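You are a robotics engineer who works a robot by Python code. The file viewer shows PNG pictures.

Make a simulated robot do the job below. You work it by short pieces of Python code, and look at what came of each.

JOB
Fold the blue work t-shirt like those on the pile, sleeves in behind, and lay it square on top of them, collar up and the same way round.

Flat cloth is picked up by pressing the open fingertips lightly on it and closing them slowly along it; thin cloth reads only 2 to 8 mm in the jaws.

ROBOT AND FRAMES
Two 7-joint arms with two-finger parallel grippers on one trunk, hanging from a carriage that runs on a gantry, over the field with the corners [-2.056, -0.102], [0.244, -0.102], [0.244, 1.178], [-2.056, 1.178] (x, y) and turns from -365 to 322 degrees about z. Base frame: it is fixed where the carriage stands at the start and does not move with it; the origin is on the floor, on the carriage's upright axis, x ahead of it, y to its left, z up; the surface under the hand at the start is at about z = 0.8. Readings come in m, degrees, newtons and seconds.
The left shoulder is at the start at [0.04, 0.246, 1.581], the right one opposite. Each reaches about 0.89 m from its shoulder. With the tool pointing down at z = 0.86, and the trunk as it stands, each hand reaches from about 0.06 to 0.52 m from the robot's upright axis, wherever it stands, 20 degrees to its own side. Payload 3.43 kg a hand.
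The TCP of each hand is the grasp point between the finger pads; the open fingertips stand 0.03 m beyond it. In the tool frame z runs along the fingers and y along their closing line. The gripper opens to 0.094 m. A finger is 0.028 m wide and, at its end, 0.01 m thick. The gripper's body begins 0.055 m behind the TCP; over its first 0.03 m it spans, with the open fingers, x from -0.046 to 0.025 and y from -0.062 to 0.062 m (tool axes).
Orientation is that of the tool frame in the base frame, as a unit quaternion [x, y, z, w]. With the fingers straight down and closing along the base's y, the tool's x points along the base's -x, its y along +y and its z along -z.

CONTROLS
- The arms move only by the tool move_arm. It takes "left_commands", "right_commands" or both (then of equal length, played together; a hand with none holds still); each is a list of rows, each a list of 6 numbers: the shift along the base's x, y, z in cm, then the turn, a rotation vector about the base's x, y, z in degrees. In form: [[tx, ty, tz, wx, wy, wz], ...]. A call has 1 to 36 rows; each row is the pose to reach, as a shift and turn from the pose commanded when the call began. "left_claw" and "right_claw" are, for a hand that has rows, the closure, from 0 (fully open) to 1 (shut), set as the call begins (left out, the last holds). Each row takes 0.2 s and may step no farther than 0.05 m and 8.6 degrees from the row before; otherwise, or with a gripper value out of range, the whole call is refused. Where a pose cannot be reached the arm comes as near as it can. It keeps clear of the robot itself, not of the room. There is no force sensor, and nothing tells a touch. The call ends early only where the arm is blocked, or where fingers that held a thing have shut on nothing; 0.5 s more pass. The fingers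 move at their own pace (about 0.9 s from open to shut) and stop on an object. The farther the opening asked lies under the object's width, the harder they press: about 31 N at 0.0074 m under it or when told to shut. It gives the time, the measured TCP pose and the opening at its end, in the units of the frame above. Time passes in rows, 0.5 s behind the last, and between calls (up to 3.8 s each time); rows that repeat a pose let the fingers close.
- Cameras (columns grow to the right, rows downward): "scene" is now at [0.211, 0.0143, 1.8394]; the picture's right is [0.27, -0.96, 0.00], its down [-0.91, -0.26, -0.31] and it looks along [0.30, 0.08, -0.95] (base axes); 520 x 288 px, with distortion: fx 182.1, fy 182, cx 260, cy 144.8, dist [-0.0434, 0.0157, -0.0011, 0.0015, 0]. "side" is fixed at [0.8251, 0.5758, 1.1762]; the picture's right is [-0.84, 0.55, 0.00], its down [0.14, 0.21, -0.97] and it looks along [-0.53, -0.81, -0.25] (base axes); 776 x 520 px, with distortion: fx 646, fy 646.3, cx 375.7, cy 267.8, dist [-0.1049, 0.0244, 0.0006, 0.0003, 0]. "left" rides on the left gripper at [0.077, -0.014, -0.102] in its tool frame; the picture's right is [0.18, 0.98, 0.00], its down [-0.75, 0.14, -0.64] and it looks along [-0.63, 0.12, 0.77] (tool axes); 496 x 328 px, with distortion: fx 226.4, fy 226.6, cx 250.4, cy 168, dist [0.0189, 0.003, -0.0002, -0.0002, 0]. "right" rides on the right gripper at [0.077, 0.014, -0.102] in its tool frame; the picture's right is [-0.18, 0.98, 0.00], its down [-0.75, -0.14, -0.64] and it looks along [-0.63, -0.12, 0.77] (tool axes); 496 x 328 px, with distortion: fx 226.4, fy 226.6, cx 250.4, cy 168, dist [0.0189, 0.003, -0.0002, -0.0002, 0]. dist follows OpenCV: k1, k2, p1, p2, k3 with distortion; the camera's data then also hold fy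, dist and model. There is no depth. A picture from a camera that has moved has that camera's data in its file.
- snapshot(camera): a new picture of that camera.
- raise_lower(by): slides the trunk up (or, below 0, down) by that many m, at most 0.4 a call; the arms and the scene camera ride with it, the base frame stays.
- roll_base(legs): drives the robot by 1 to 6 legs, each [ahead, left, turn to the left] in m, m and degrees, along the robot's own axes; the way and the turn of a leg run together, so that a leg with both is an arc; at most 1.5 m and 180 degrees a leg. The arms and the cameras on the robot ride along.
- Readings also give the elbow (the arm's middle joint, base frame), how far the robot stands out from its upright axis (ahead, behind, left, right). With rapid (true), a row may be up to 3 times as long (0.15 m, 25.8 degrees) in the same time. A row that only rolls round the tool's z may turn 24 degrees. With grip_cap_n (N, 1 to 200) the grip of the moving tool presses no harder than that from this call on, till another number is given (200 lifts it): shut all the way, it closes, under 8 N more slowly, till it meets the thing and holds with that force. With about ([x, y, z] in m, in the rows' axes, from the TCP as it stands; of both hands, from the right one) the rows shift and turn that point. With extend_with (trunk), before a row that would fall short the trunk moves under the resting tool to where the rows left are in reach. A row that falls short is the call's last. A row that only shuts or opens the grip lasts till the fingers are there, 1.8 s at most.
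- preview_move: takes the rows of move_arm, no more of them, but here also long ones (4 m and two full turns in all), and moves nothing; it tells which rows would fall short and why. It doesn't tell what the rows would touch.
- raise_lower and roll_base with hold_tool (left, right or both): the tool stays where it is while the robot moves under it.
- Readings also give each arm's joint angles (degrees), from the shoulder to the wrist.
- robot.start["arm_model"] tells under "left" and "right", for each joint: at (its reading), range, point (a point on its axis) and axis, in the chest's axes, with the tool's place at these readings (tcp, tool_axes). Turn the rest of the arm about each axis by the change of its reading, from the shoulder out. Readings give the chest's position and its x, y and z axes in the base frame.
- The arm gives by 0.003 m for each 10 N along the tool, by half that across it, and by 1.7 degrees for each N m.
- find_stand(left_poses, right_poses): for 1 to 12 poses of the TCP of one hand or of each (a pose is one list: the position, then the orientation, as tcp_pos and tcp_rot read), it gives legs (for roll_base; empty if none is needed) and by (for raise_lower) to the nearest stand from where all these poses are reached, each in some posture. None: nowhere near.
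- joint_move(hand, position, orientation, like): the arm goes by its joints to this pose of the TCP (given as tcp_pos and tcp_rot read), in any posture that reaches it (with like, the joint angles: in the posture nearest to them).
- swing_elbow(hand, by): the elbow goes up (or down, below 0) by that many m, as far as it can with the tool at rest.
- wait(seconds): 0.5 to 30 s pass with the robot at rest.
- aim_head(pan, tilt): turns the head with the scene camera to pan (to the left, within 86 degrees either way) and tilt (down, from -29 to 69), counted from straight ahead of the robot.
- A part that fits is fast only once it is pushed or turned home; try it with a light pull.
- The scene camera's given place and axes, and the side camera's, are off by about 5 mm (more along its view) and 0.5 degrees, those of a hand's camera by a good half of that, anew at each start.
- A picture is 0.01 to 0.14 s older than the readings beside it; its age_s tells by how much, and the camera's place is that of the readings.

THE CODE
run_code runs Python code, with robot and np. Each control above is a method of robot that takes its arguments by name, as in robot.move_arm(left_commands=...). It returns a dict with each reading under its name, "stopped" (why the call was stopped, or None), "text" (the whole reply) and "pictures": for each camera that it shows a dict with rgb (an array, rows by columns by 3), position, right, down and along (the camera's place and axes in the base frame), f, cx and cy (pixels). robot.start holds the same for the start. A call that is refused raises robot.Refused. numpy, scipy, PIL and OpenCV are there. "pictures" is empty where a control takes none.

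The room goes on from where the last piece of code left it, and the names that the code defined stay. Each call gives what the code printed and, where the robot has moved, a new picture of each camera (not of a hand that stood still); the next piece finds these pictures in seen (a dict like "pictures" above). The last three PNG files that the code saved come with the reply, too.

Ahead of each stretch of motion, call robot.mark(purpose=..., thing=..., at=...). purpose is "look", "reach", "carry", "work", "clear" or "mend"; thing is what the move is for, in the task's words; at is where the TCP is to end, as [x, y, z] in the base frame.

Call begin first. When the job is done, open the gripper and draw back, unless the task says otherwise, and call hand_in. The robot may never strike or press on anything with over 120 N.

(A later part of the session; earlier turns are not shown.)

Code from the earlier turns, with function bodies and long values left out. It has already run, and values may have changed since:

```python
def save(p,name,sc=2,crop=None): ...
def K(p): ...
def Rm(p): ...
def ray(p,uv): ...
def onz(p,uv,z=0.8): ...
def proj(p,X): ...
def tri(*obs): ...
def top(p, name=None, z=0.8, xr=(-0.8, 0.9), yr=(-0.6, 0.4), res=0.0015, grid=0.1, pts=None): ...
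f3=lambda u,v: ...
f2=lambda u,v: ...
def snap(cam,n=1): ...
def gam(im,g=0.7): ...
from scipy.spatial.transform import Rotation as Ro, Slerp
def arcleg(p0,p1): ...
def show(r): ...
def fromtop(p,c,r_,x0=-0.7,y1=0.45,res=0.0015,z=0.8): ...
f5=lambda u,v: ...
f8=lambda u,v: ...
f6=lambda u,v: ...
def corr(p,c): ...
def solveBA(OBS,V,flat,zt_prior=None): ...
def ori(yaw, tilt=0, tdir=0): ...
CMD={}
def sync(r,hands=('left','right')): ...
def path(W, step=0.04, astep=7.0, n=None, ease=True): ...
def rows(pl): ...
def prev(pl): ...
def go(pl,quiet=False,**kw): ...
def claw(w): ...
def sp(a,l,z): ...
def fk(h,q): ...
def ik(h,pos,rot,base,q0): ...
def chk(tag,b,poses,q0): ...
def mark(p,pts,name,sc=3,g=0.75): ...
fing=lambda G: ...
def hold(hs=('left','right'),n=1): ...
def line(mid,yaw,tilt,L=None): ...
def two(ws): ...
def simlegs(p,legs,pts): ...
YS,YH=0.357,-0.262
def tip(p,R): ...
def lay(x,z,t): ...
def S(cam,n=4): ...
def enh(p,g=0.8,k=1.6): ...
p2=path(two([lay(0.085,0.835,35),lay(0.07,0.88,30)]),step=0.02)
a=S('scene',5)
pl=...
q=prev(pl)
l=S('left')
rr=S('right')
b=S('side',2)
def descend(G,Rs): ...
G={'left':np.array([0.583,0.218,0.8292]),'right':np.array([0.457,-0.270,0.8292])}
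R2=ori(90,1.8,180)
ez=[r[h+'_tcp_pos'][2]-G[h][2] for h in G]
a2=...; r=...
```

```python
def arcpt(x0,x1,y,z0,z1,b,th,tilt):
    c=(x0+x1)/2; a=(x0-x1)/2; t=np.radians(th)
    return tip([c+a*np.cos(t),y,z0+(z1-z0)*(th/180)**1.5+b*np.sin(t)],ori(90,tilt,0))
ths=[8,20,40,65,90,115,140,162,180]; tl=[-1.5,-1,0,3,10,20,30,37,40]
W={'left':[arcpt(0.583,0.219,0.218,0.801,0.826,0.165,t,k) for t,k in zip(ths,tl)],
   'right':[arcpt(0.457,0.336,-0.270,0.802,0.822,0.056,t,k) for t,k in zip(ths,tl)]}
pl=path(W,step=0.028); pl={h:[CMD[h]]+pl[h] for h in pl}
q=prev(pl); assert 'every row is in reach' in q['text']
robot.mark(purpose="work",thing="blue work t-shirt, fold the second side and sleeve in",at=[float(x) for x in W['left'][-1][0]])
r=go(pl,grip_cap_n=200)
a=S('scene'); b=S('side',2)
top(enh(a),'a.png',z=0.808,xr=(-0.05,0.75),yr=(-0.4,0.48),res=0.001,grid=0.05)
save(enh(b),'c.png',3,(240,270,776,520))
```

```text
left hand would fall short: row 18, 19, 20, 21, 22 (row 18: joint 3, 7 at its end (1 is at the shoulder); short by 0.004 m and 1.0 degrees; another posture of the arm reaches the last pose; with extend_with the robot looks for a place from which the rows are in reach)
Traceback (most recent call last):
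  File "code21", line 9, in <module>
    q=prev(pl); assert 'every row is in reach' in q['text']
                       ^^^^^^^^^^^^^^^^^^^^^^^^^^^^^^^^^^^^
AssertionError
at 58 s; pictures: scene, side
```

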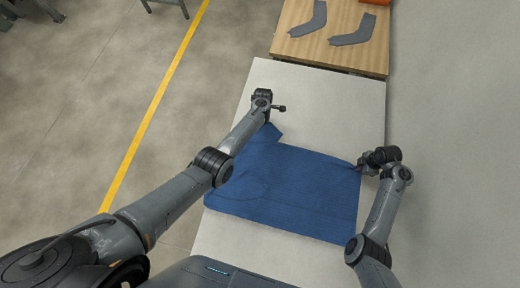

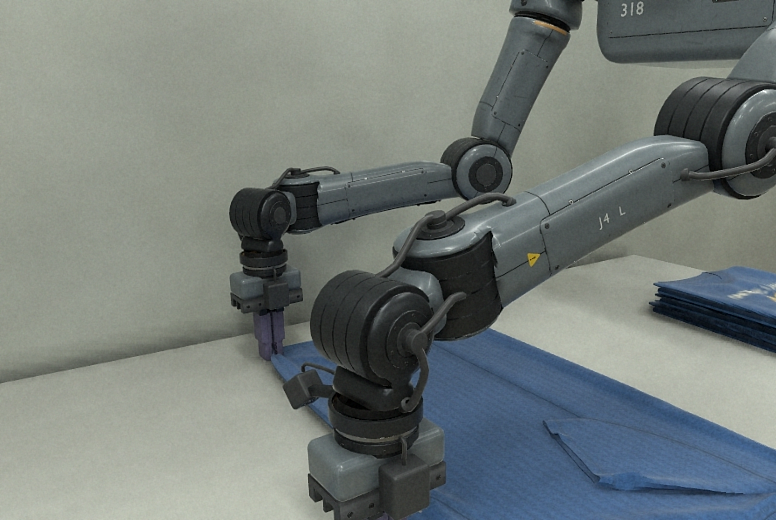

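```python
def mk(tlL,bL=0.165,tlR=tl):
    W={'left':[arcpt(0.583,0.219,0.218,0.801,0.826,bL,t,k) for t,k in zip(ths,tlL)],
       'right':[arcpt(0.457,0.336,-0.270,0.802,0.822,0.056,t,k) for t,k in zip(ths,tlR)]}
    pl=path(W,step=0.028); return {h:[CMD[h]]+pl[h] for h in pl}
for name,t_,b_ in [('a',[-1.5,-1,0,3,8,14,20,24,25],0.165),('b',[-1.5,0,5,14,24,32,37,40,40],0.165),('c',tl,0.12),('d',[-1.5,-1,0,0,0,2,8,18,30],0.15),('e',[0]*9,0.165)]:
    print(name); q=prev(mk(t_,b_))
qq=np.array(r['left_joint angles'])
for p,R in mk(tl)['left']:
    qq,e,el=ik('left',p,R,np.array([-0.0175,0.1093,1.3859,-1.5]),qq); print(qq.round(0),round(e,1),el.round(2))
```

```text
a
every row is in reach
b
left hand would fall short: row 17, 18, 19, 20, 21, 22 (row 17: joint 3, 7 at its end (1 is at the shoulder); short by 0.018 m and 1.0 degrees; another posture of the arm reaches the last pose; with extend_with the robot looks for a place from which the rows are in reach)
c
left hand would fall short: row 17, 18, 19, 20 (row 17: joint 3, 7 at its end (1 is at the shoulder); short by 0.007 m and 1.0 degrees; another posture of the arm reaches the last pose; with extend_with the robot looks for a place from which the rows are in reach)
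d
left hand would fall short: row 11, 12 (row 11: joint 6 at its end (1 is at the shoulder); short by 0.008 m and 0.0 degrees; another posture of the arm reaches the last pose; with extend_with the robot looks for a place from which the rows are in reach)
e
left hand would fall short: row 11, 12, 13, 14, 15, 16 (row 11: joint 6 at its end (1 is at the shoulder); short by 0.024 m and 0.0 degrees; another posture of the arm reaches the last pose; with extend_with the robot looks for a place from which the rows are in reach)
[ 39. -12.  -5.  34.  21. -75.  83.] 0.0 [0.26 0.28 1.15]
[ 37. -11.  -7.  40.  23. -79.  82.] 0.0 [0.25 0.28 1.14]
[ 34. -10. -10.  49.  25. -85.  81.] 0.0 [0.24 0.28 1.13]
[ 31.  -8. -14.  59.  28. -91.  80.] 0.0 [0.23 0.29 1.11]
[ 28.  -6. -18.  68.  29. -97.  81.] 0.0 [0.21 0.3  1.1 ]
[  26.   -3.  -22.   76.   31. -102.   82.] 0.0 [0.2  0.32 1.09]
[  23.   -0.  -25.   84.   32. -106.   84.] 0.0 [0.19 0.33 1.08]
[  20.    3.  -28.   92.   32. -110.   87.] 0.0 [0.17 0.35 1.08]
[  17.    6.  -31.  100.   33. -112.   89.] 0.0 [0.16 0.37 1.07]
[  14.    9.  -34.  107.   34. -112.   93.] 0.0 [0.14 0.39 1.07]
[  11.   13.  -37.  114.   34. -112.   97.] 0.0 [0.12 0.41 1.06]
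[   8.   18.  -41.  120.   34. -110.  102.] 0.0 [0.1  0.44 1.06]
[   6.   23.  -46.  126.   34. -106.  108.] 0.0 [0.09 0.46 1.07]
[   5.   29.  -52.  130.   33. -101.  117.] 0.0 [0.08 0.5  1.08]
[  7.  36. -61. 134.  29. -96. 130.] 0.0 [0.08 0.53 1.1 ]
[ 15.  44. -75. 135.  21. -91. 150.] 0.0 [0.11 0.57 1.13]
[  41.   45. -108.  135.   22.  -89.  172.] 0.0 [0.2  0.57 1.18]
[  65.   25. -147.  132.   59.  -92.  172.] 3.7 [0.31 0.47 1.23]
[  61.   24. -147.  128.   59.  -90.  172.] 18.2 [0.3  0.47 1.21]
[  58.   23. -147.  123.   59.  -88.  172.] 27.8 [0.29 0.46 1.19]
[  53.   22. -147.  118.   61.  -86.  172.] 31.3 [0.27 0.46 1.17]
[  51.   21. -147.  114.   61.  -84.  172.] 31.7 [0.27 0.45 1.16]
at 58 s; pictures: scene, side
```

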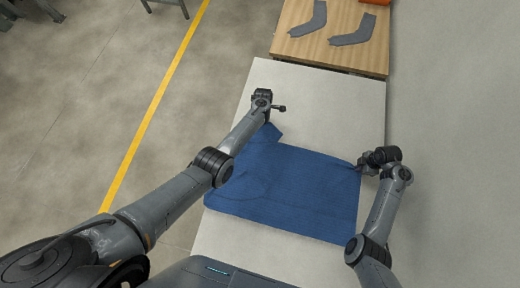

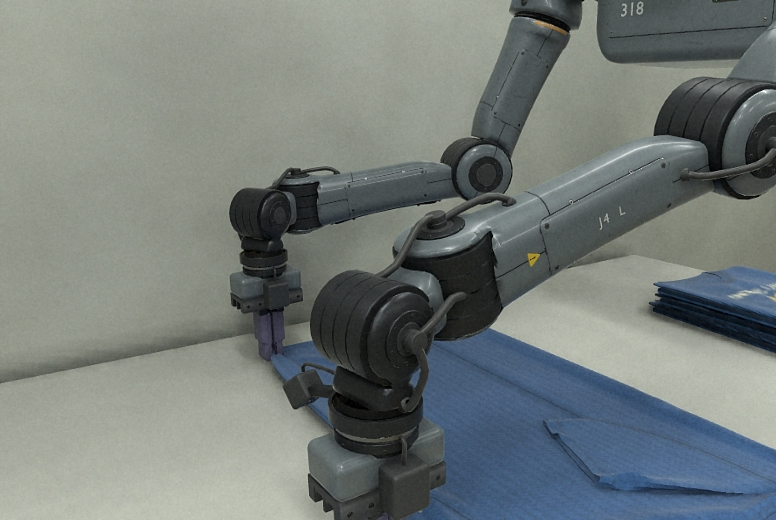

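```python
def mk2(tlL,sl,bL=0.165):
    WL=[]
    for t,k,s_ in zip(ths,tlL,sl):
        p,R=arcpt(0.583,0.219,0.218,0.801,0.826,bL,t,k); tp=p+0.03*R.apply([0,0,1])
        R=Ro.from_euler('x',-s_,degrees=True)*R; WL.append(tip(tp,R))
    W={'left':WL,'right':[arcpt(0.457,0.336,-0.270,0.802,0.822,0.056,t,k) for t,k in zip(ths,tl)]}
    pl=path(W,step=0.028); return {h:[CMD[h]]+pl[h] for h in pl}
for t_,sl in [([-1.5,-1,0,3,8,14,20,24,25],[0]*9),([-1.5,0,2,6,12,18,24,28,30],[0,0,3,8,13,17,19,18,15])]:
    pl=mk2(t_,sl); q=prev(pl); print(pl['left'][-1][1].apply([0,0,1]))
    qq=np.array(r['left_joint angles'])
    for i,(p,R) in enumerate(pl['left']):
        qq,e,el=ik('left',p,R,np.array([-0.0175,0.1093,1.3859,-1.5]),qq)
        if i%3==0 and i>8: print(qq.round(0),round(e,1),el.round(2))
```

```text
every row is in reach
[ 0.4226  0.     -0.9063]
[  15.    9.  -33.  106.   33. -113.   92.] 0.0 [0.14 0.39 1.07]
[   6.   20.  -43.  124.   34. -110.  104.] 0.0 [0.09 0.45 1.06]
[  3.  35. -59. 134.  30. -98. 126.] 0.0 [0.06 0.52 1.09]
[ 27.  46. -98. 132.  17. -86. 170.] 0.0 [0.15 0.57 1.15]
[  40.   37. -124.  120.   37.  -80.  172.] 0.0 [0.2  0.53 1.16]
left hand would fall short: row 17, 18, 19, 20, 21, 22 (row 17: the arm would meet the robot's body; short by 0.031 m and 2.0 degrees; another posture of the arm reaches the last pose; with extend_with the robot looks for a place from which the rows are in reach)
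[ 0.5    -0.2241 -0.8365]
[   7.    1.  -21.  110.   34. -107.   82.] 0.0 [0.1  0.35 1.05]
[ -10.    3.  -23.  128.   37. -100.   81.] 0.0 [0.   0.36 1.05]
[-34. -12. -19. 137.  37. -81.  62.] 0.0 [-0.13  0.28  1.1 ]
[-53. -21.  -2. 133. -18. -56.  94.] 0.0 [-0.21  0.24  1.17]
[-54. -20.  -2. 122. -10. -40.  85.] 0.0 [-0.21  0.24  1.17]
at 58 s; pictures: scene, side
```

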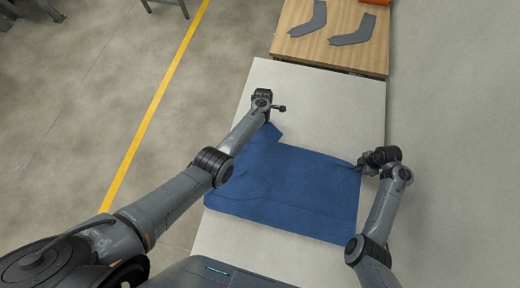

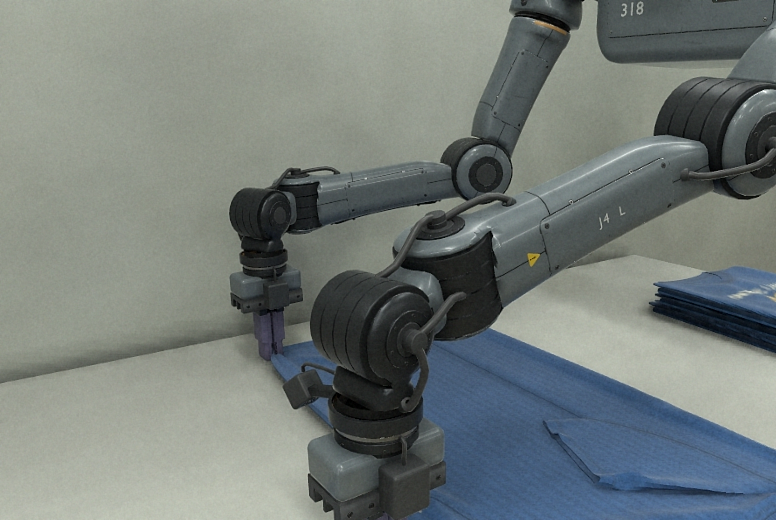

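```python
Wf={'left':[arcpt(0.583,0.219,0.218,0.801,0.826,0.165,t,k) for t,k in zip(ths,tl)],
   'right':[arcpt(0.457,0.336,-0.270,0.802,0.822,0.056,t,k) for t,k in zip(ths,tl)]}
pl=path({h:Wf[h][:4] for h in Wf},step=0.028); pl={h:[CMD[h]]+pl[h] for h in pl}
q=prev(pl); assert 'every row is in reach' in q['text']
robot.mark(purpose="work",thing="blue work t-shirt, fold the second side and sleeve in",at=[float(x) for x in Wf['left'][-1][0]])
r=go(pl,grip_cap_n=200)
r=robot.raise_lower(by=0.15,hold_tool="both"); print(r['text']); sync(r)
pl=path({h:Wf[h][4:] for h in Wf},step=0.028)
q=prev(pl)
```

```text
every row is in reach
left pos [0.4759, 0.2184, 0.9861] err mm [-0.4  0.4  0.2] rot err [ 0.  -0.1 -0.2] w 0.0039 q [19.4, 5.8, -31.8, 96.6, 37.7, -112.0, 85.4] elb [0.1659, 0.369, 1.075]
right pos [0.4209, -0.27, 0.8868] err mm [ 0.4  0.  -0.3] rot err [0.1 0.3 0. ] w 0.0031 q [9.7, -3.1, 31.9, 90.9, -49.7, -98.1, -73.5] elb [0.099, -0.138, 1.056]
t 60.8 chest [-0.0178, 0.1094, 1.3858] | , tilt: [15.7, 71.9]
t: 63.8
left_tcp_pos: [0.4761, 0.2179, 0.9852]
left_tcp_rot: [-0.705, 0.709, -0.019, 0.019]
left_grip_width: 0.0039
left_joint angles: [12.1, -5.8, -19.3, 75.7, 32.8, -85.4, 78.4]
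left_elbow: [0.127, 0.307, 1.213]
right_tcp_pos: [0.4208, -0.2701, 0.8866]
right_tcp_rot: [-0.707, 0.707, -0.016, 0.016]
right_grip_width: 0.0031
right_joint angles: [8.2, 13.0, 8.0, 63.0, -32.7, -67.1, -70.4]
right_elbow: [0.091, -0.22, 1.214]
trunk travel left (down, up): [-0.688, 0.093]
robot x, y, heading: [-0.0206, 0.1078, -1.3]
stands out: [0.54, 0.09, 0.31, 0.47]
chest position: [-0.018, 0.1094, 1.535]
chest axes: [[0.9997, -0.0259, -0.0001], [0.0259, 0.9997, 0.0], [0.0001, -0.0001, 1.0]]
head pan, tilt: [15.7, 71.9]
every row is in reach
at 64 s; pictures: scene, right, left, side
```

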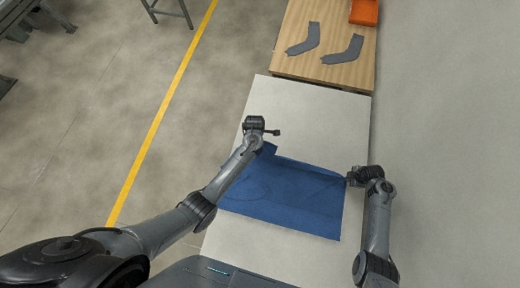

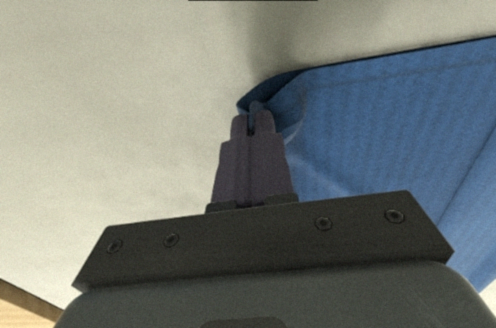

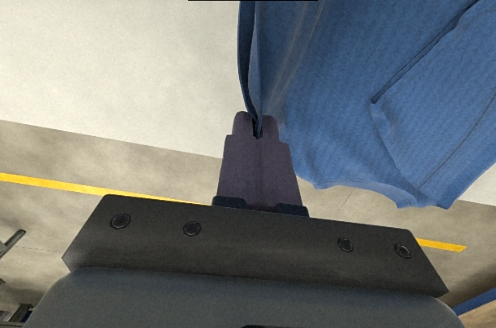

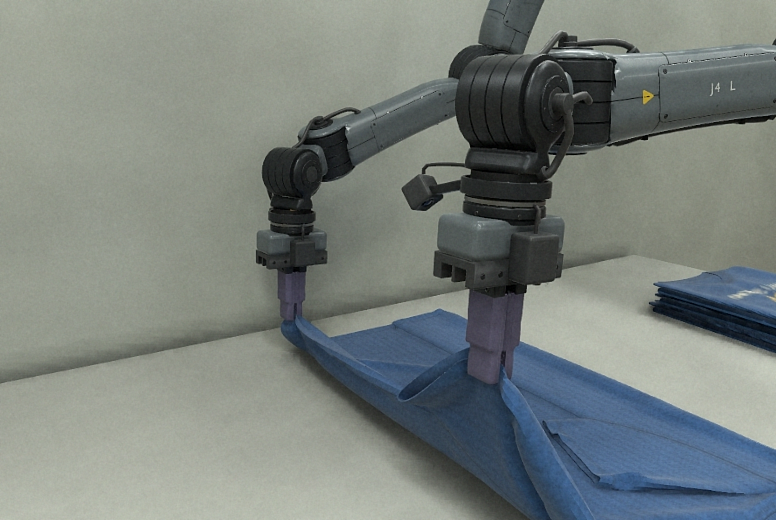

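```python
r=go(pl)
a=S('scene'); b=S('side',2)
top(enh(a),'a.png',z=0.808,xr=(-0.05,0.75),yr=(-0.4,0.48),res=0.001,grid=0.05)
save(enh(b),'c.png',3,(240,270,776,520))
```

```text
left pos [0.1997, 0.2183, 0.8494] err mm [-0.   0.3  0.4] rot err [ 0.1 -0.   0.3] w 0.0039 q [-28.2, 10.5, -43.0, 81.7, 38.4, -15.3, 107.6] elb [-0.11, 0.399, 1.227]
right pos [0.3167, -0.2702, 0.8455] err mm [-0.  -0.2  0.5] rot err [-0.3 -0.2  0.2] w 0.0027 q [-21.9, 13.1, 6.7, 76.2, -13.3, -13.4, -79.7] elb [-0.08, -0.216, 1.218]
t 67.2 chest [-0.018, 0.1094, 1.5353] | , tilt: [15.7, 71.9]
at 67 s; pictures: scene, right, left, side, a.png, c.png
```

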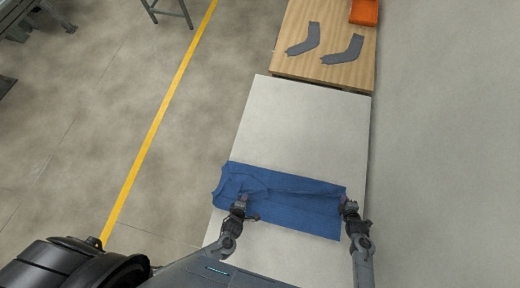

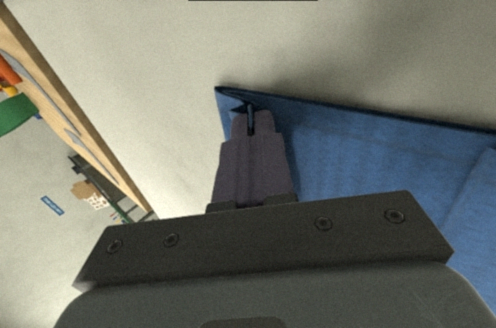

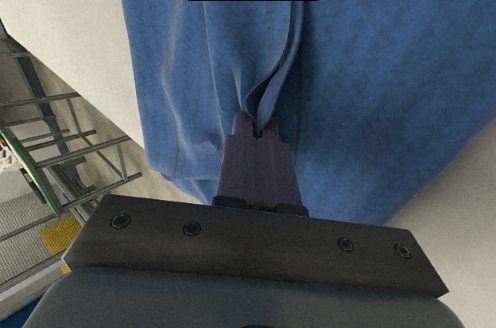

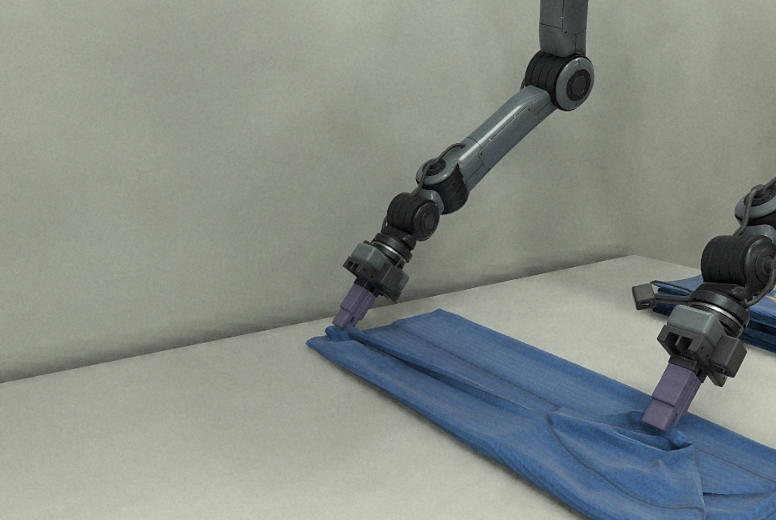

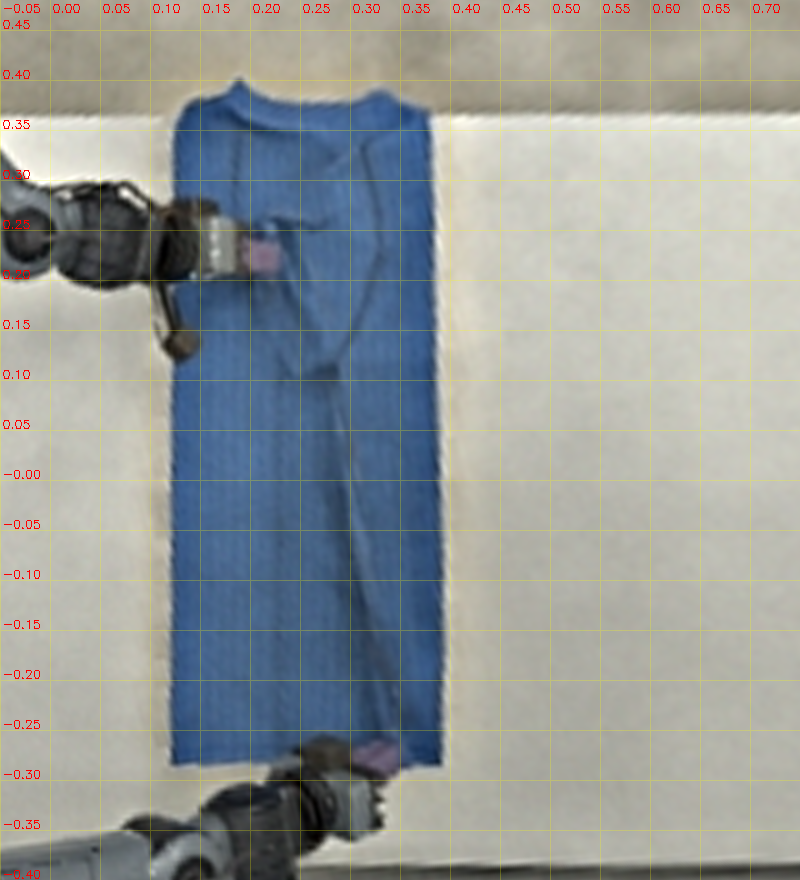

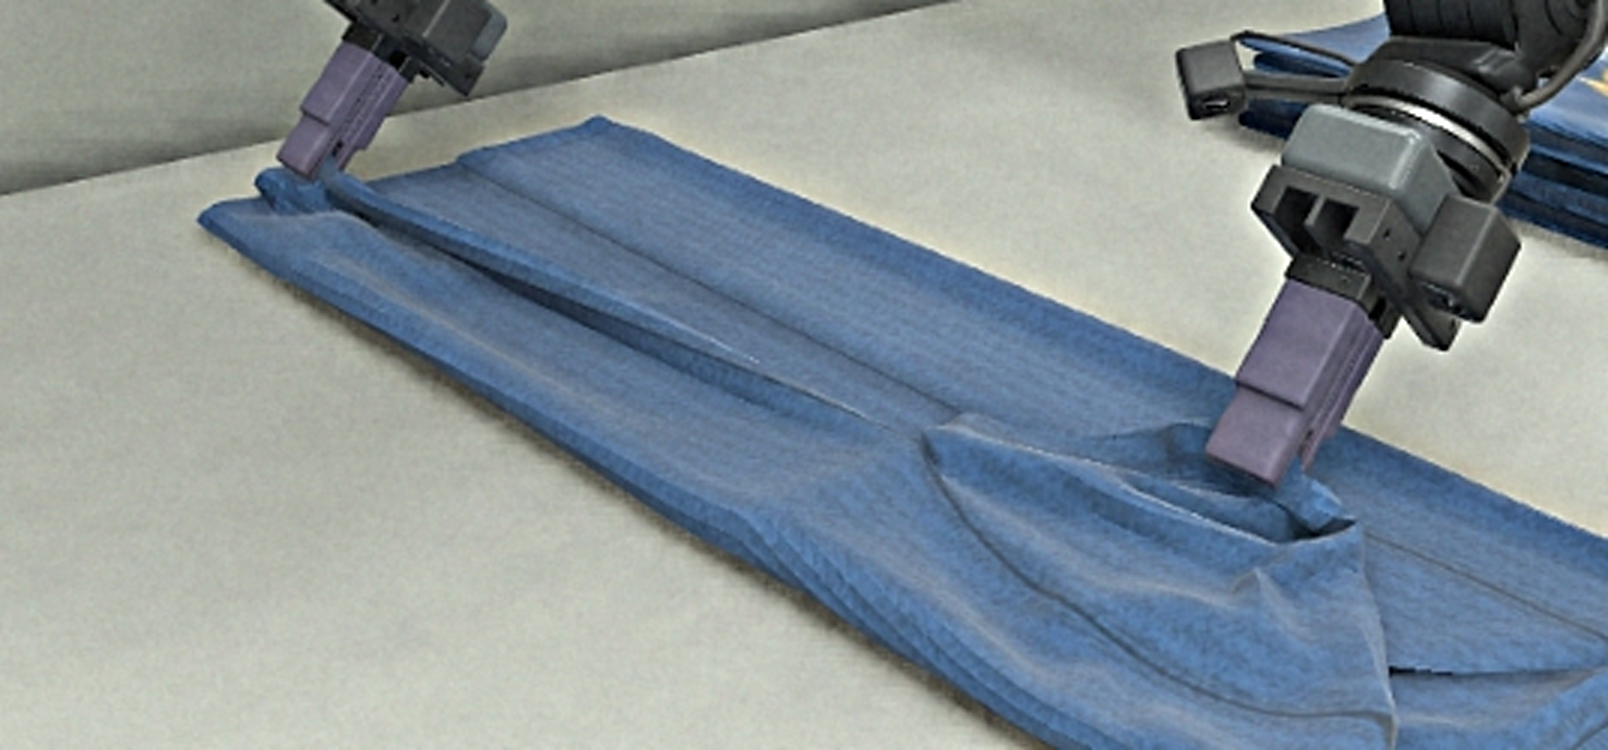

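```python
W={'left':[(CMD['left'][0]+[-0.032,0,0.003],CMD['left'][1])],'right':[(CMD['right'][0]+[-0.026,0,0.001],CMD['right'][1])]}
robot.mark(purpose="work",thing="blue work t-shirt, smooth the second fold",at=[float(x) for x in W['left'][-1][0]])
r=go(path(W,n=3))
a=S('scene'); b=S('side',2)
top(enh(a),'a.png',z=0.808,xr=(-0.05,0.75),yr=(-0.4,0.48),res=0.001,grid=0.05)
save(enh(b),'c.png',3,(240,270,776,520))
```

```text
left pos [0.1679, 0.2184, 0.8527] err mm [0.2 0.4 0.7] rot err [ 0.1 -0.   0.3] w 0.0039 q [-31.7, 10.8, -43.8, 82.9, 40.2, -12.8, 107.1] elb [-0.128, 0.401, 1.237]
right pos [0.2905, -0.27, 0.8463] err mm [-0.2  0.   0.3] rot err [-0.1 -0.2  0.2] w 0.0027 q [-25.7, 12.2, 8.5, 78.6, -14.0, -12.3, -80.7] elb [-0.101, -0.211, 1.224]
t 68.4 chest [-0.0178, 0.1095, 1.5352] | , tilt: [15.7, 71.9]
at 69 s; pictures: scene, right, left, side, a.png, c.png
```

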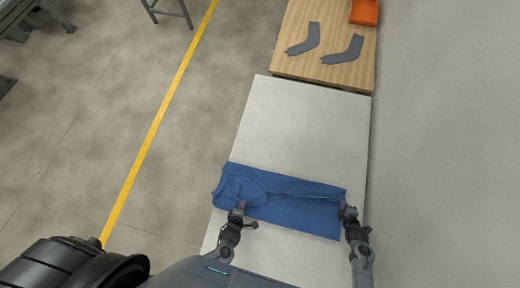

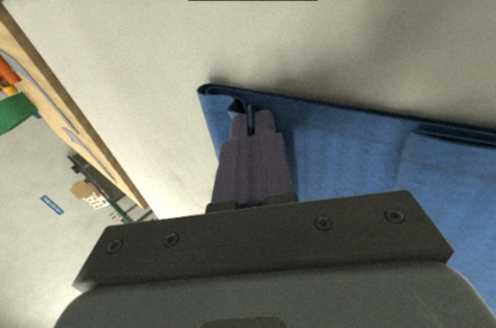

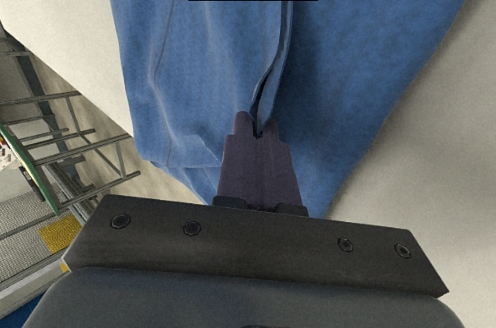

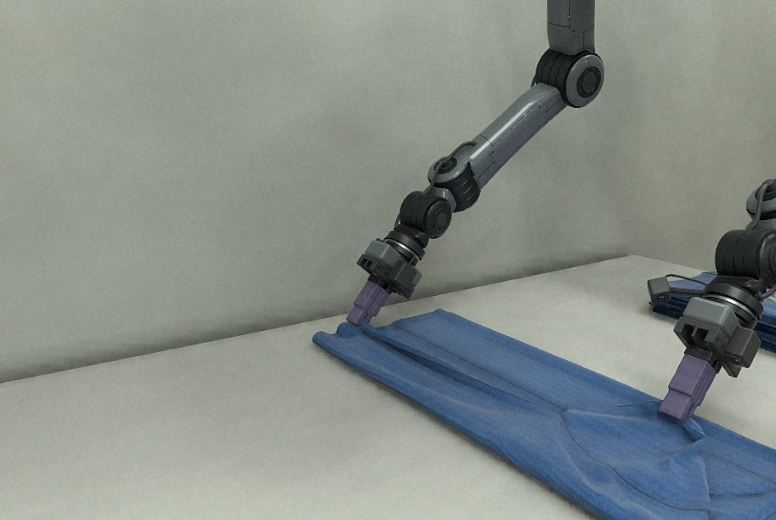

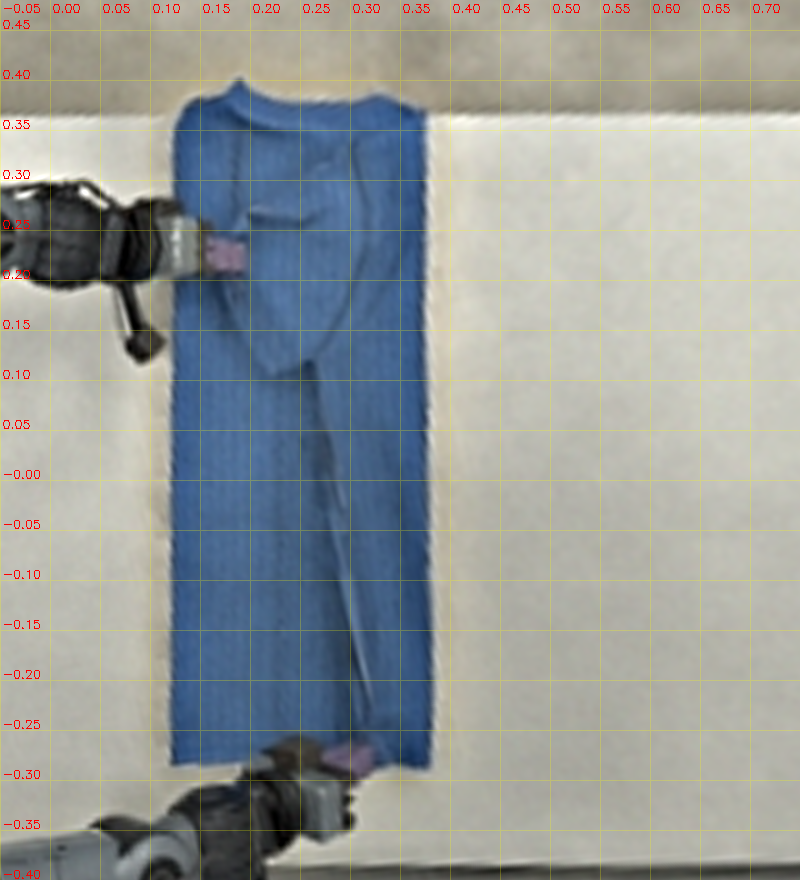

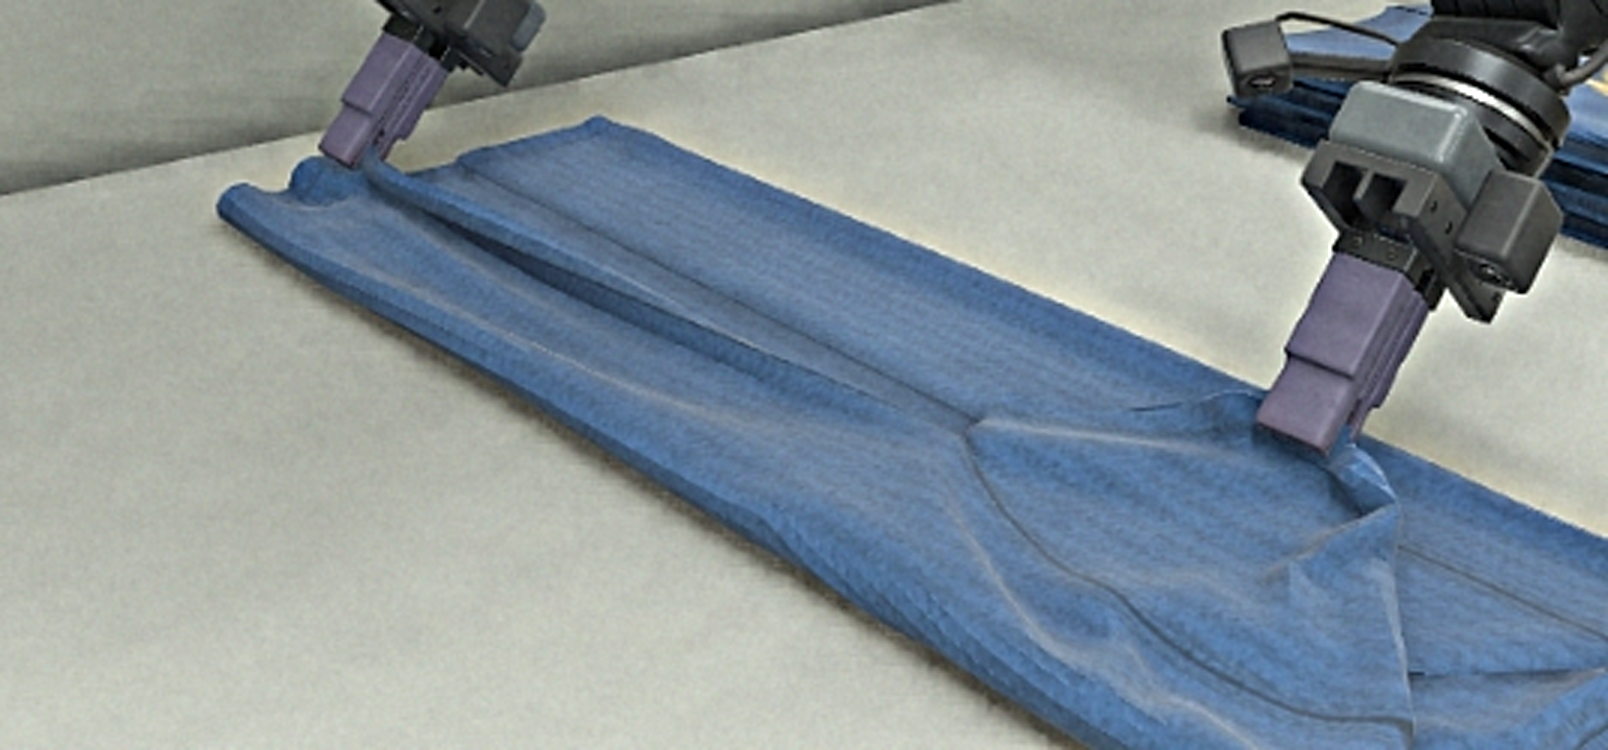

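```python
robot.mark(purpose="clear",thing="blue work t-shirt, second fold",at=[0.13,0.218,0.92])
W={h:[(CMD[h][0]+[-0.022,0,0.016],CMD[h][1]),(CMD[h][0]+[-0.03,0,0.07],ori(90,32,0))] for h in CMD}
p2=path(W,step=0.022); pl={h:[CMD[h]]*2+p2[h] for h in p2}
q=prev(pl); assert 'every row is in reach' in q['text']
r=go(pl,left_claw=claw(0.025),right_claw=claw(0.025))
a=S('scene'); b=S('side',2)
top(enh(a),'a.png',z=0.808,xr=(-0.05,0.75),yr=(-0.4,0.48),res=0.001,grid=0.05)
save(enh(b),'c.png',3,(240,270,776,520))
```

```text
every row is in reach
left pos [0.1377, 0.218, 0.9232] err mm [-0.   0.   1.2] rot err [-0.1 -0.2  0.2] w 0.025 q [-39.9, 15.4, -45.1, 103.4, 44.8, -27.4, 97.6] elb [-0.166, 0.428, 1.266]
right pos [0.2602, -0.2698, 0.9167] err mm [-0.5  0.2  0.7] rot err [-0.6 -0.2  0.2] w 0.025 q [-35.5, 14.5, 11.4, 99.6, -19.2, -30.5, -72.5] elb [-0.151, -0.224, 1.252]
t 71.5 chest [-0.018, 0.1094, 1.5356] | , tilt: [15.7, 71.9]
at 72 s; pictures: scene, right, left, side, a.png, c.png
```

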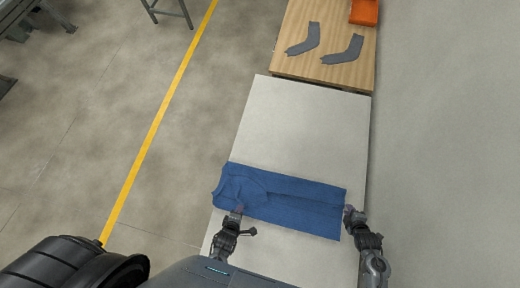

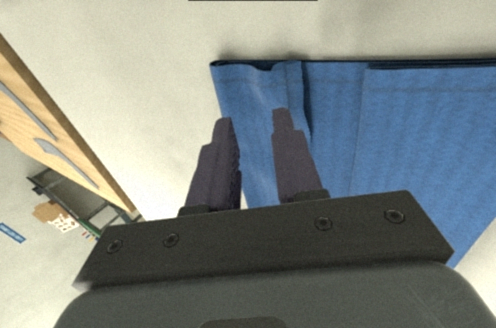

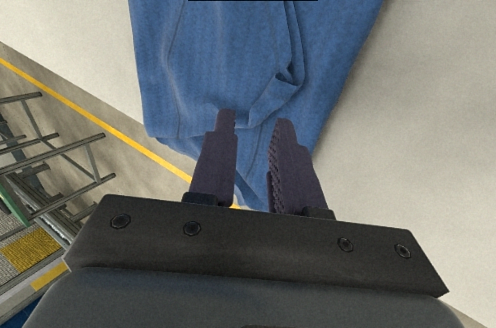

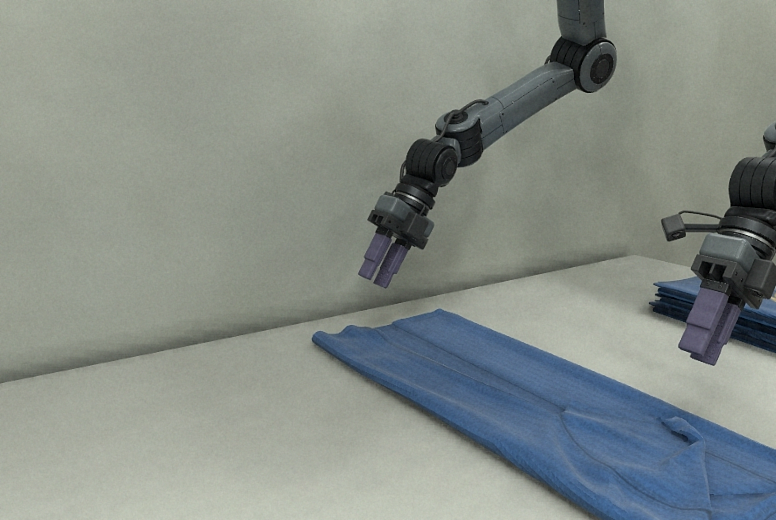

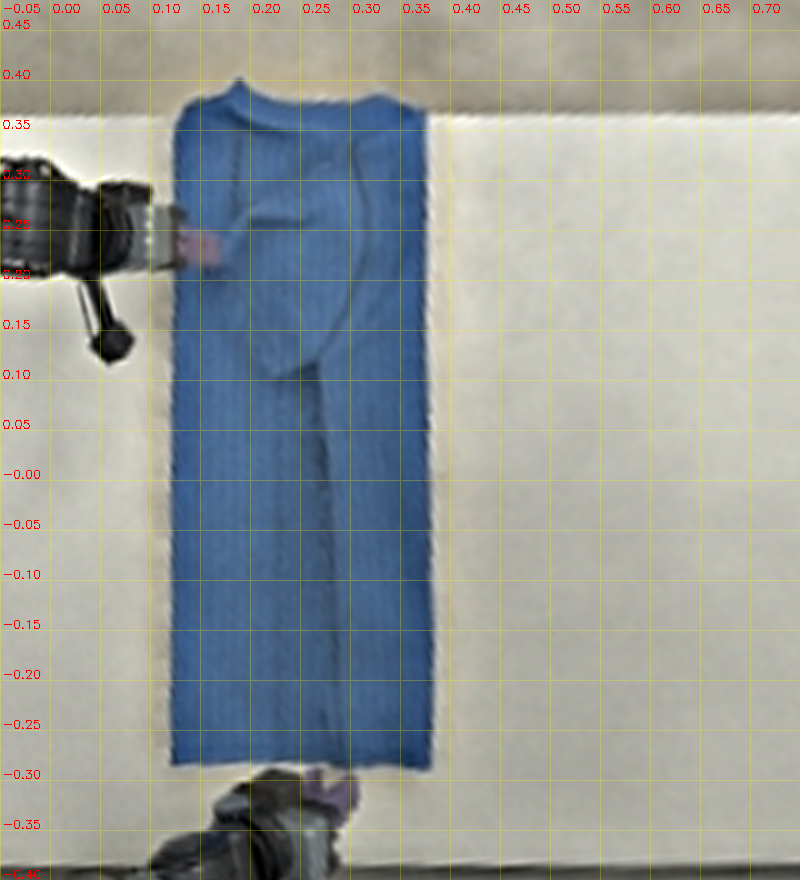

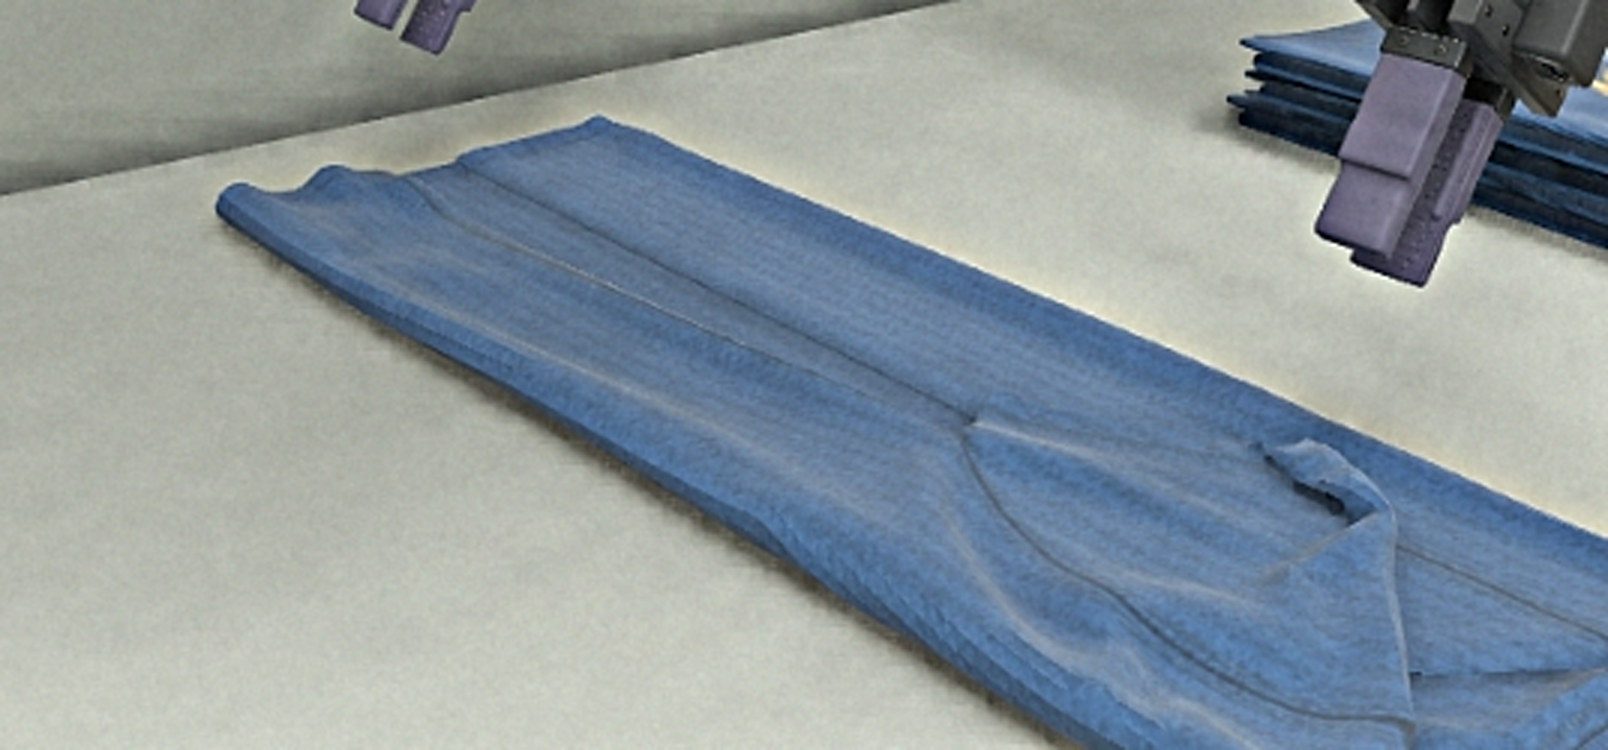

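```python
def rel(base,f,l,z):
    c,s_=np.cos(np.radians(base[2])),np.sin(np.radians(base[2])); return np.array([base[0]+c*f-s_*l,base[1]+s_*f+c*l,z])
p0=r['robot x, y, heading']
W={'left':[(rel(p0,0.535,0.112,1.03),ori(90+p0[2]))],'right':[(rel(p0,0.535,-0.088,1.03),ori(90+p0[2]))]}
pl=path(W); q=prev(pl); assert 'every row is in reach' in q['text']
legs=[arcleg(p0,(0.238,0.27,-91.3))]
o,e=simlegs(p0,legs,[(0.6,-0.13),(0.55,-0.19),(0.6,0.16)]); print(legs,e,o.min(0),o.max(0))
assert o[:,1:,1].min()>-0.37
robot.mark(purpose="reach",thing="blue work t-shirt, hem",at=[0.35,-0.27,0.83])
r=go(pl,left_claw=claw(0.05),right_claw=claw(0.05))
r=robot.roll_base(legs=legs); print(r['stopped'],r['robot x, y, heading'])
r=robot.raise_lower(by=-0.13); sync(r); show(r)
```

```text
every row is in reach
[[0.06819483256730156, 0.3321281927725293, -90.0]] (np.float64(0.23801063480487847), np.float64(0.27000667039965714), -91.29999999999993) [[-0.019   0.1144]
 [ 0.0944 -0.3385]
 [ 0.0356 -0.3093]
 [ 0.3844 -0.3335]] [[ 0.238   0.2755]
 [ 0.5731 -0.0479]
 [ 0.5199 -0.1051]
 [ 0.6284  0.2417]]
left pos [0.5167, 0.2073, 1.0309] err mm [-0.1 -0.3  0.9] rot err [-0.2  0.  -0.2] w 0.0499 q [21.5, -6.3, -20.2, 70.6, 32.7, -93.3, 78.5] elb [0.177, 0.303, 1.233]
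right pos [0.5117, 0.0079, 1.0305] err mm [-0.6  0.2  0.5] rot err [-0.  -0.2  0.2] w 0.0499 q [21.0, -6.3, -14.6, 71.3, -11.0, -92.9, -63.4] elb [0.165, -0.097, 1.232]
t 74.3 chest [-0.018, 0.1094, 1.5349] | , tilt: [15.7, 71.9]
None [0.2407, 0.2641, -93.1]
stopped None
t 80.9
left_tcp_pos [0.3222, -0.2742, 0.9015]
left_tcp_rot [0.027, 1.0, -0.001, -0.001]
left_grip_width 0.0499
left_joint angles [21.5, -6.3, -20.1, 70.6, 32.4, -93.3, 78.7]
left_elbow [0.428, 0.063, 1.104]
right_tcp_pos [0.1221, -0.2623, 0.9011]
right_tcp_rot [0.026, 1.0, -0.003, 0.0]
right_grip_width 0.0499
right_joint angles [20.8, -6.3, -14.6, 71.5, -11.0, -92.9, -63.4]
right_elbow [0.029, 0.088, 1.102]
robot x, y, heading [0.2408, 0.2641, -93.1]
chest position [0.2402, 0.2638, 1.4055]
stands out [0.58, 0.09, 0.31, 0.31]
at 81 s; pictures: scene, right, left, side
```

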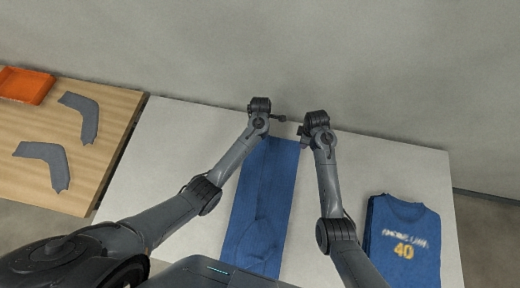

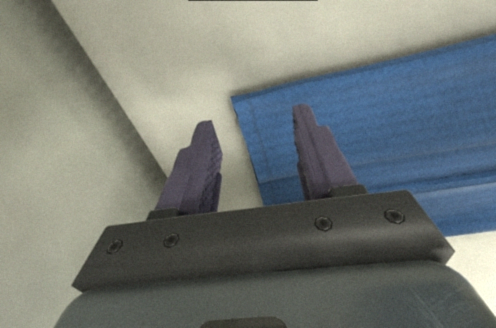

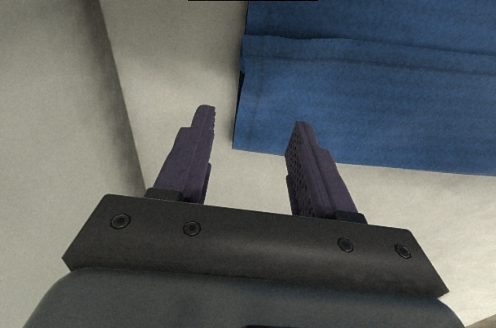

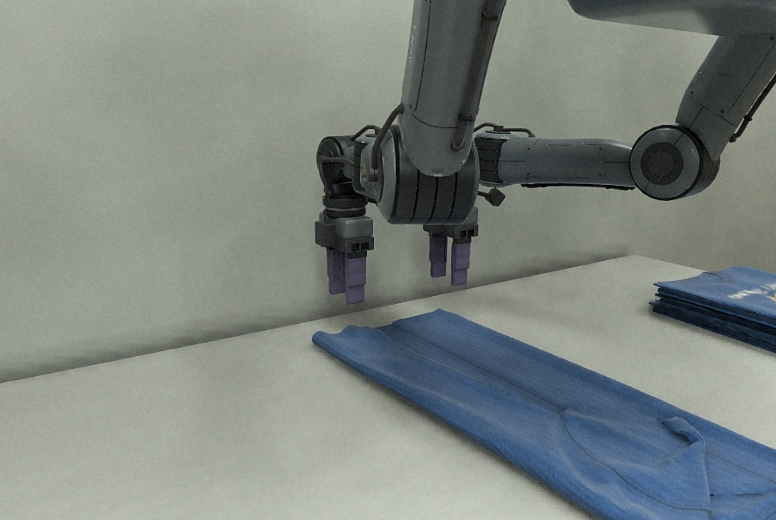

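```python
l=S('left'); rr=S('right'); a=S('scene',6); scP=a
top(enh(l),'a.png',z=0.808,xr=(0.2,0.45),yr=(-0.36,-0.1),res=0.0004,grid=0.02)
top(enh(rr),'b.png',z=0.806,xr=(0.05,0.3),yr=(-0.36,-0.1),res=0.0004,grid=0.02)
top(enh(a),'c.png',z=0.852,xr=(-0.65,-0.1),yr=(-0.2,0.4),res=0.0007,grid=0.05)
print(onz(l,(232,149),0.81),onz(rr,(231,96),0.805))
```

```text
[ 0.3813 -0.2863  0.81  ] [ 0.1227 -0.2832  0.805 ]
at 81 s; pictures: a.png, b.png, c.png
```

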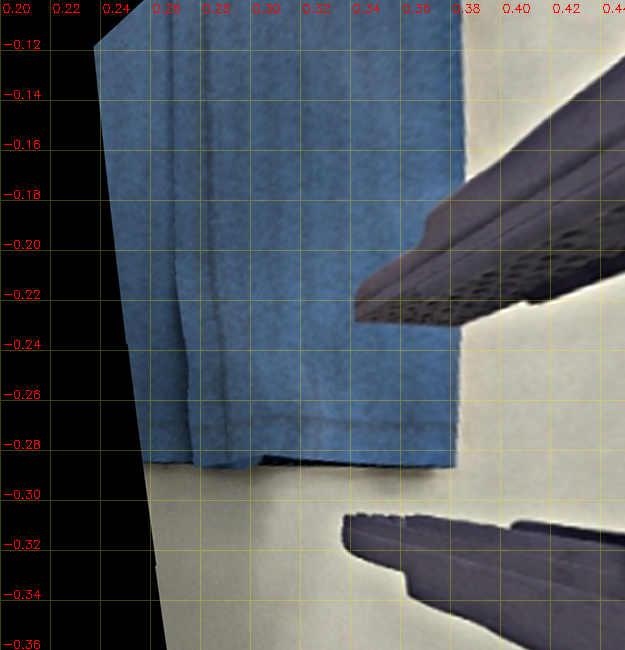

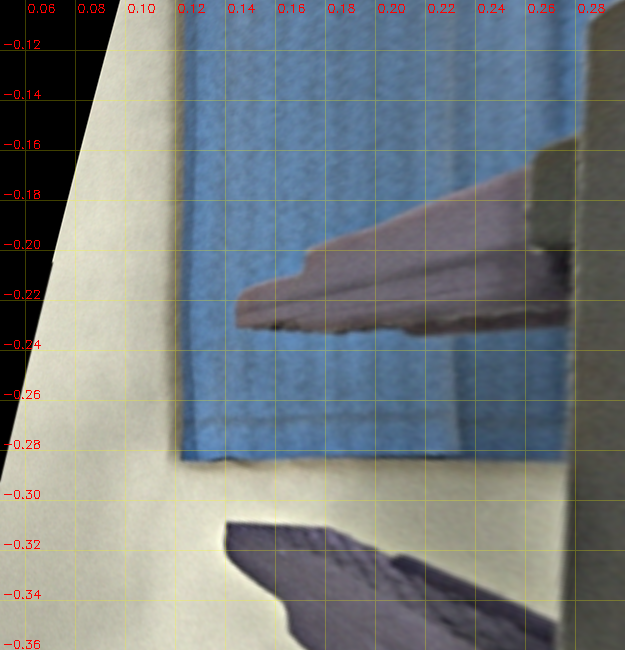

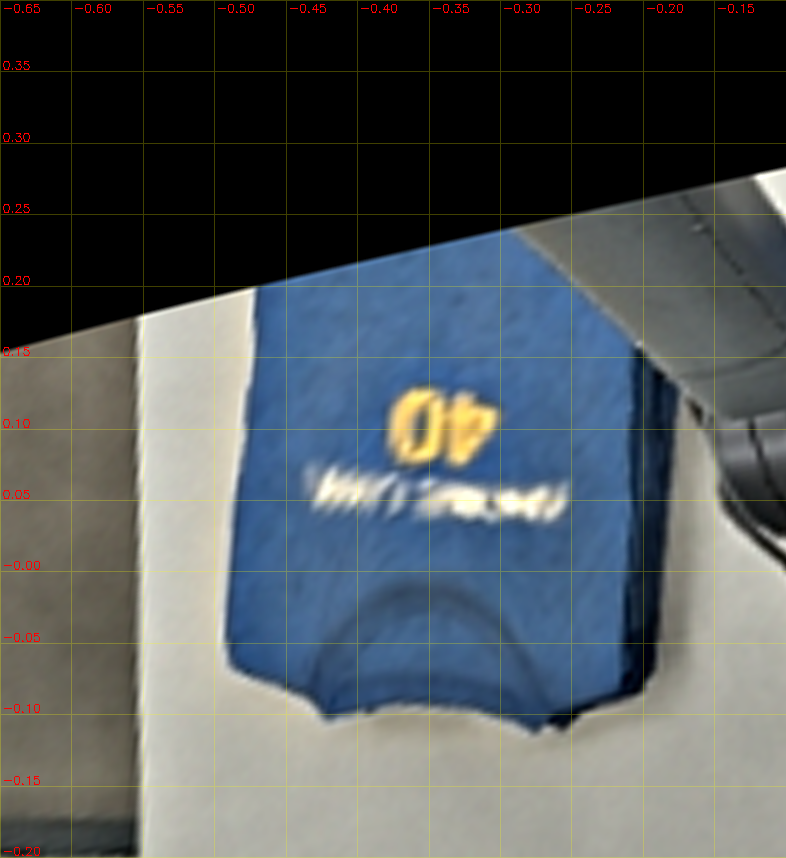

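```python
G={'left':np.array([0.352,-0.277,0.8305]),'right':np.array([0.152,-0.275,0.8305])}
R3=ori(0,4.4,90)
pl=descend(G,{'left':R3,'right':R3}); q=prev(pl); assert 'every row is in reach' in q['text']
robot.mark(purpose="reach",thing="blue work t-shirt, hem",at=[float(x) for x in G['left']])
r=go(pl)
ez=[r[h+'_tcp_pos'][2]-G[h][2] for h in G]; print(ez)
if min(ez)>0.0008:
    robot.mark(purpose="work",thing="blue work t-shirt, pinch the hem",at=[0.352,-0.257,0.832])
    pl={h:[(CMD[h][0]+np.array([0,0.02,0.001])*(i+1)/15,R3) for i in range(15)] for h in G}
    r=go(pl,left_claw=1,right_claw=1,grip_cap_n=7)
    a2=S('scene'); top(enh(a2),'c.png',z=0.805,xr=(-0.05,0.75),yr=(-0.4,0.48),res=0.001,grid=0.05)
    save(gam(snap('right',2)['rgb']),'a.png',4,(100,20,400,220)); save(gam(snap('left',2)['rgb']),'b.png',4,(100,20,400,220))
```

```text
every row is in reach
left pos [0.3514, -0.2771, 0.8325] err mm [-0.6 -0.1  2. ] rot err [-0.  -0.2  0.1] w 0.0495 q [25.0, -9.2, -9.7, 53.7, 28.5, -83.4, 78.0] elb [0.415, 0.045, 1.116]
right pos [0.1522, -0.2757, 0.8322] err mm [ 0.2 -0.7  1.7] rot err [ 0.2 -0.1 -0.3] w 0.0495 q [31.5, -9.9, -16.1, 43.3, -9.9, -80.4, -64.5] elb [0.047, 0.035, 1.138]
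t 82.1 chest [0.2402, 0.2639, 1.4058] | , tilt: [15.7, 71.9]
[np.float64(0.0020000000000000018), np.float64(0.0017000000000000348)]
left pos [0.3511, -0.259, 0.8339] err mm [-0.9 -2.   2.4] rot err [-0.   0.2 -0.1] w 0.0109 q [20.9, -8.5, -11.5, 60.0, 30.3, -85.6, 77.0] elb [0.419, 0.066, 1.104]
right pos [0.1527, -0.2574, 0.8332] err mm [ 0.7 -2.4  1.7] rot err [-0.  -0.2  0.2] w 0.0109 q [26.4, -8.8, -17.0, 51.6, -10.8, -83.3, -63.7] elb [0.043, 0.06, 1.12]
t 85.6 chest [0.2402, 0.2632, 1.4055] | , tilt: [15.7, 71.9]
at 86 s; pictures: scene, right, left, side, c.png, a.png, b.png
```

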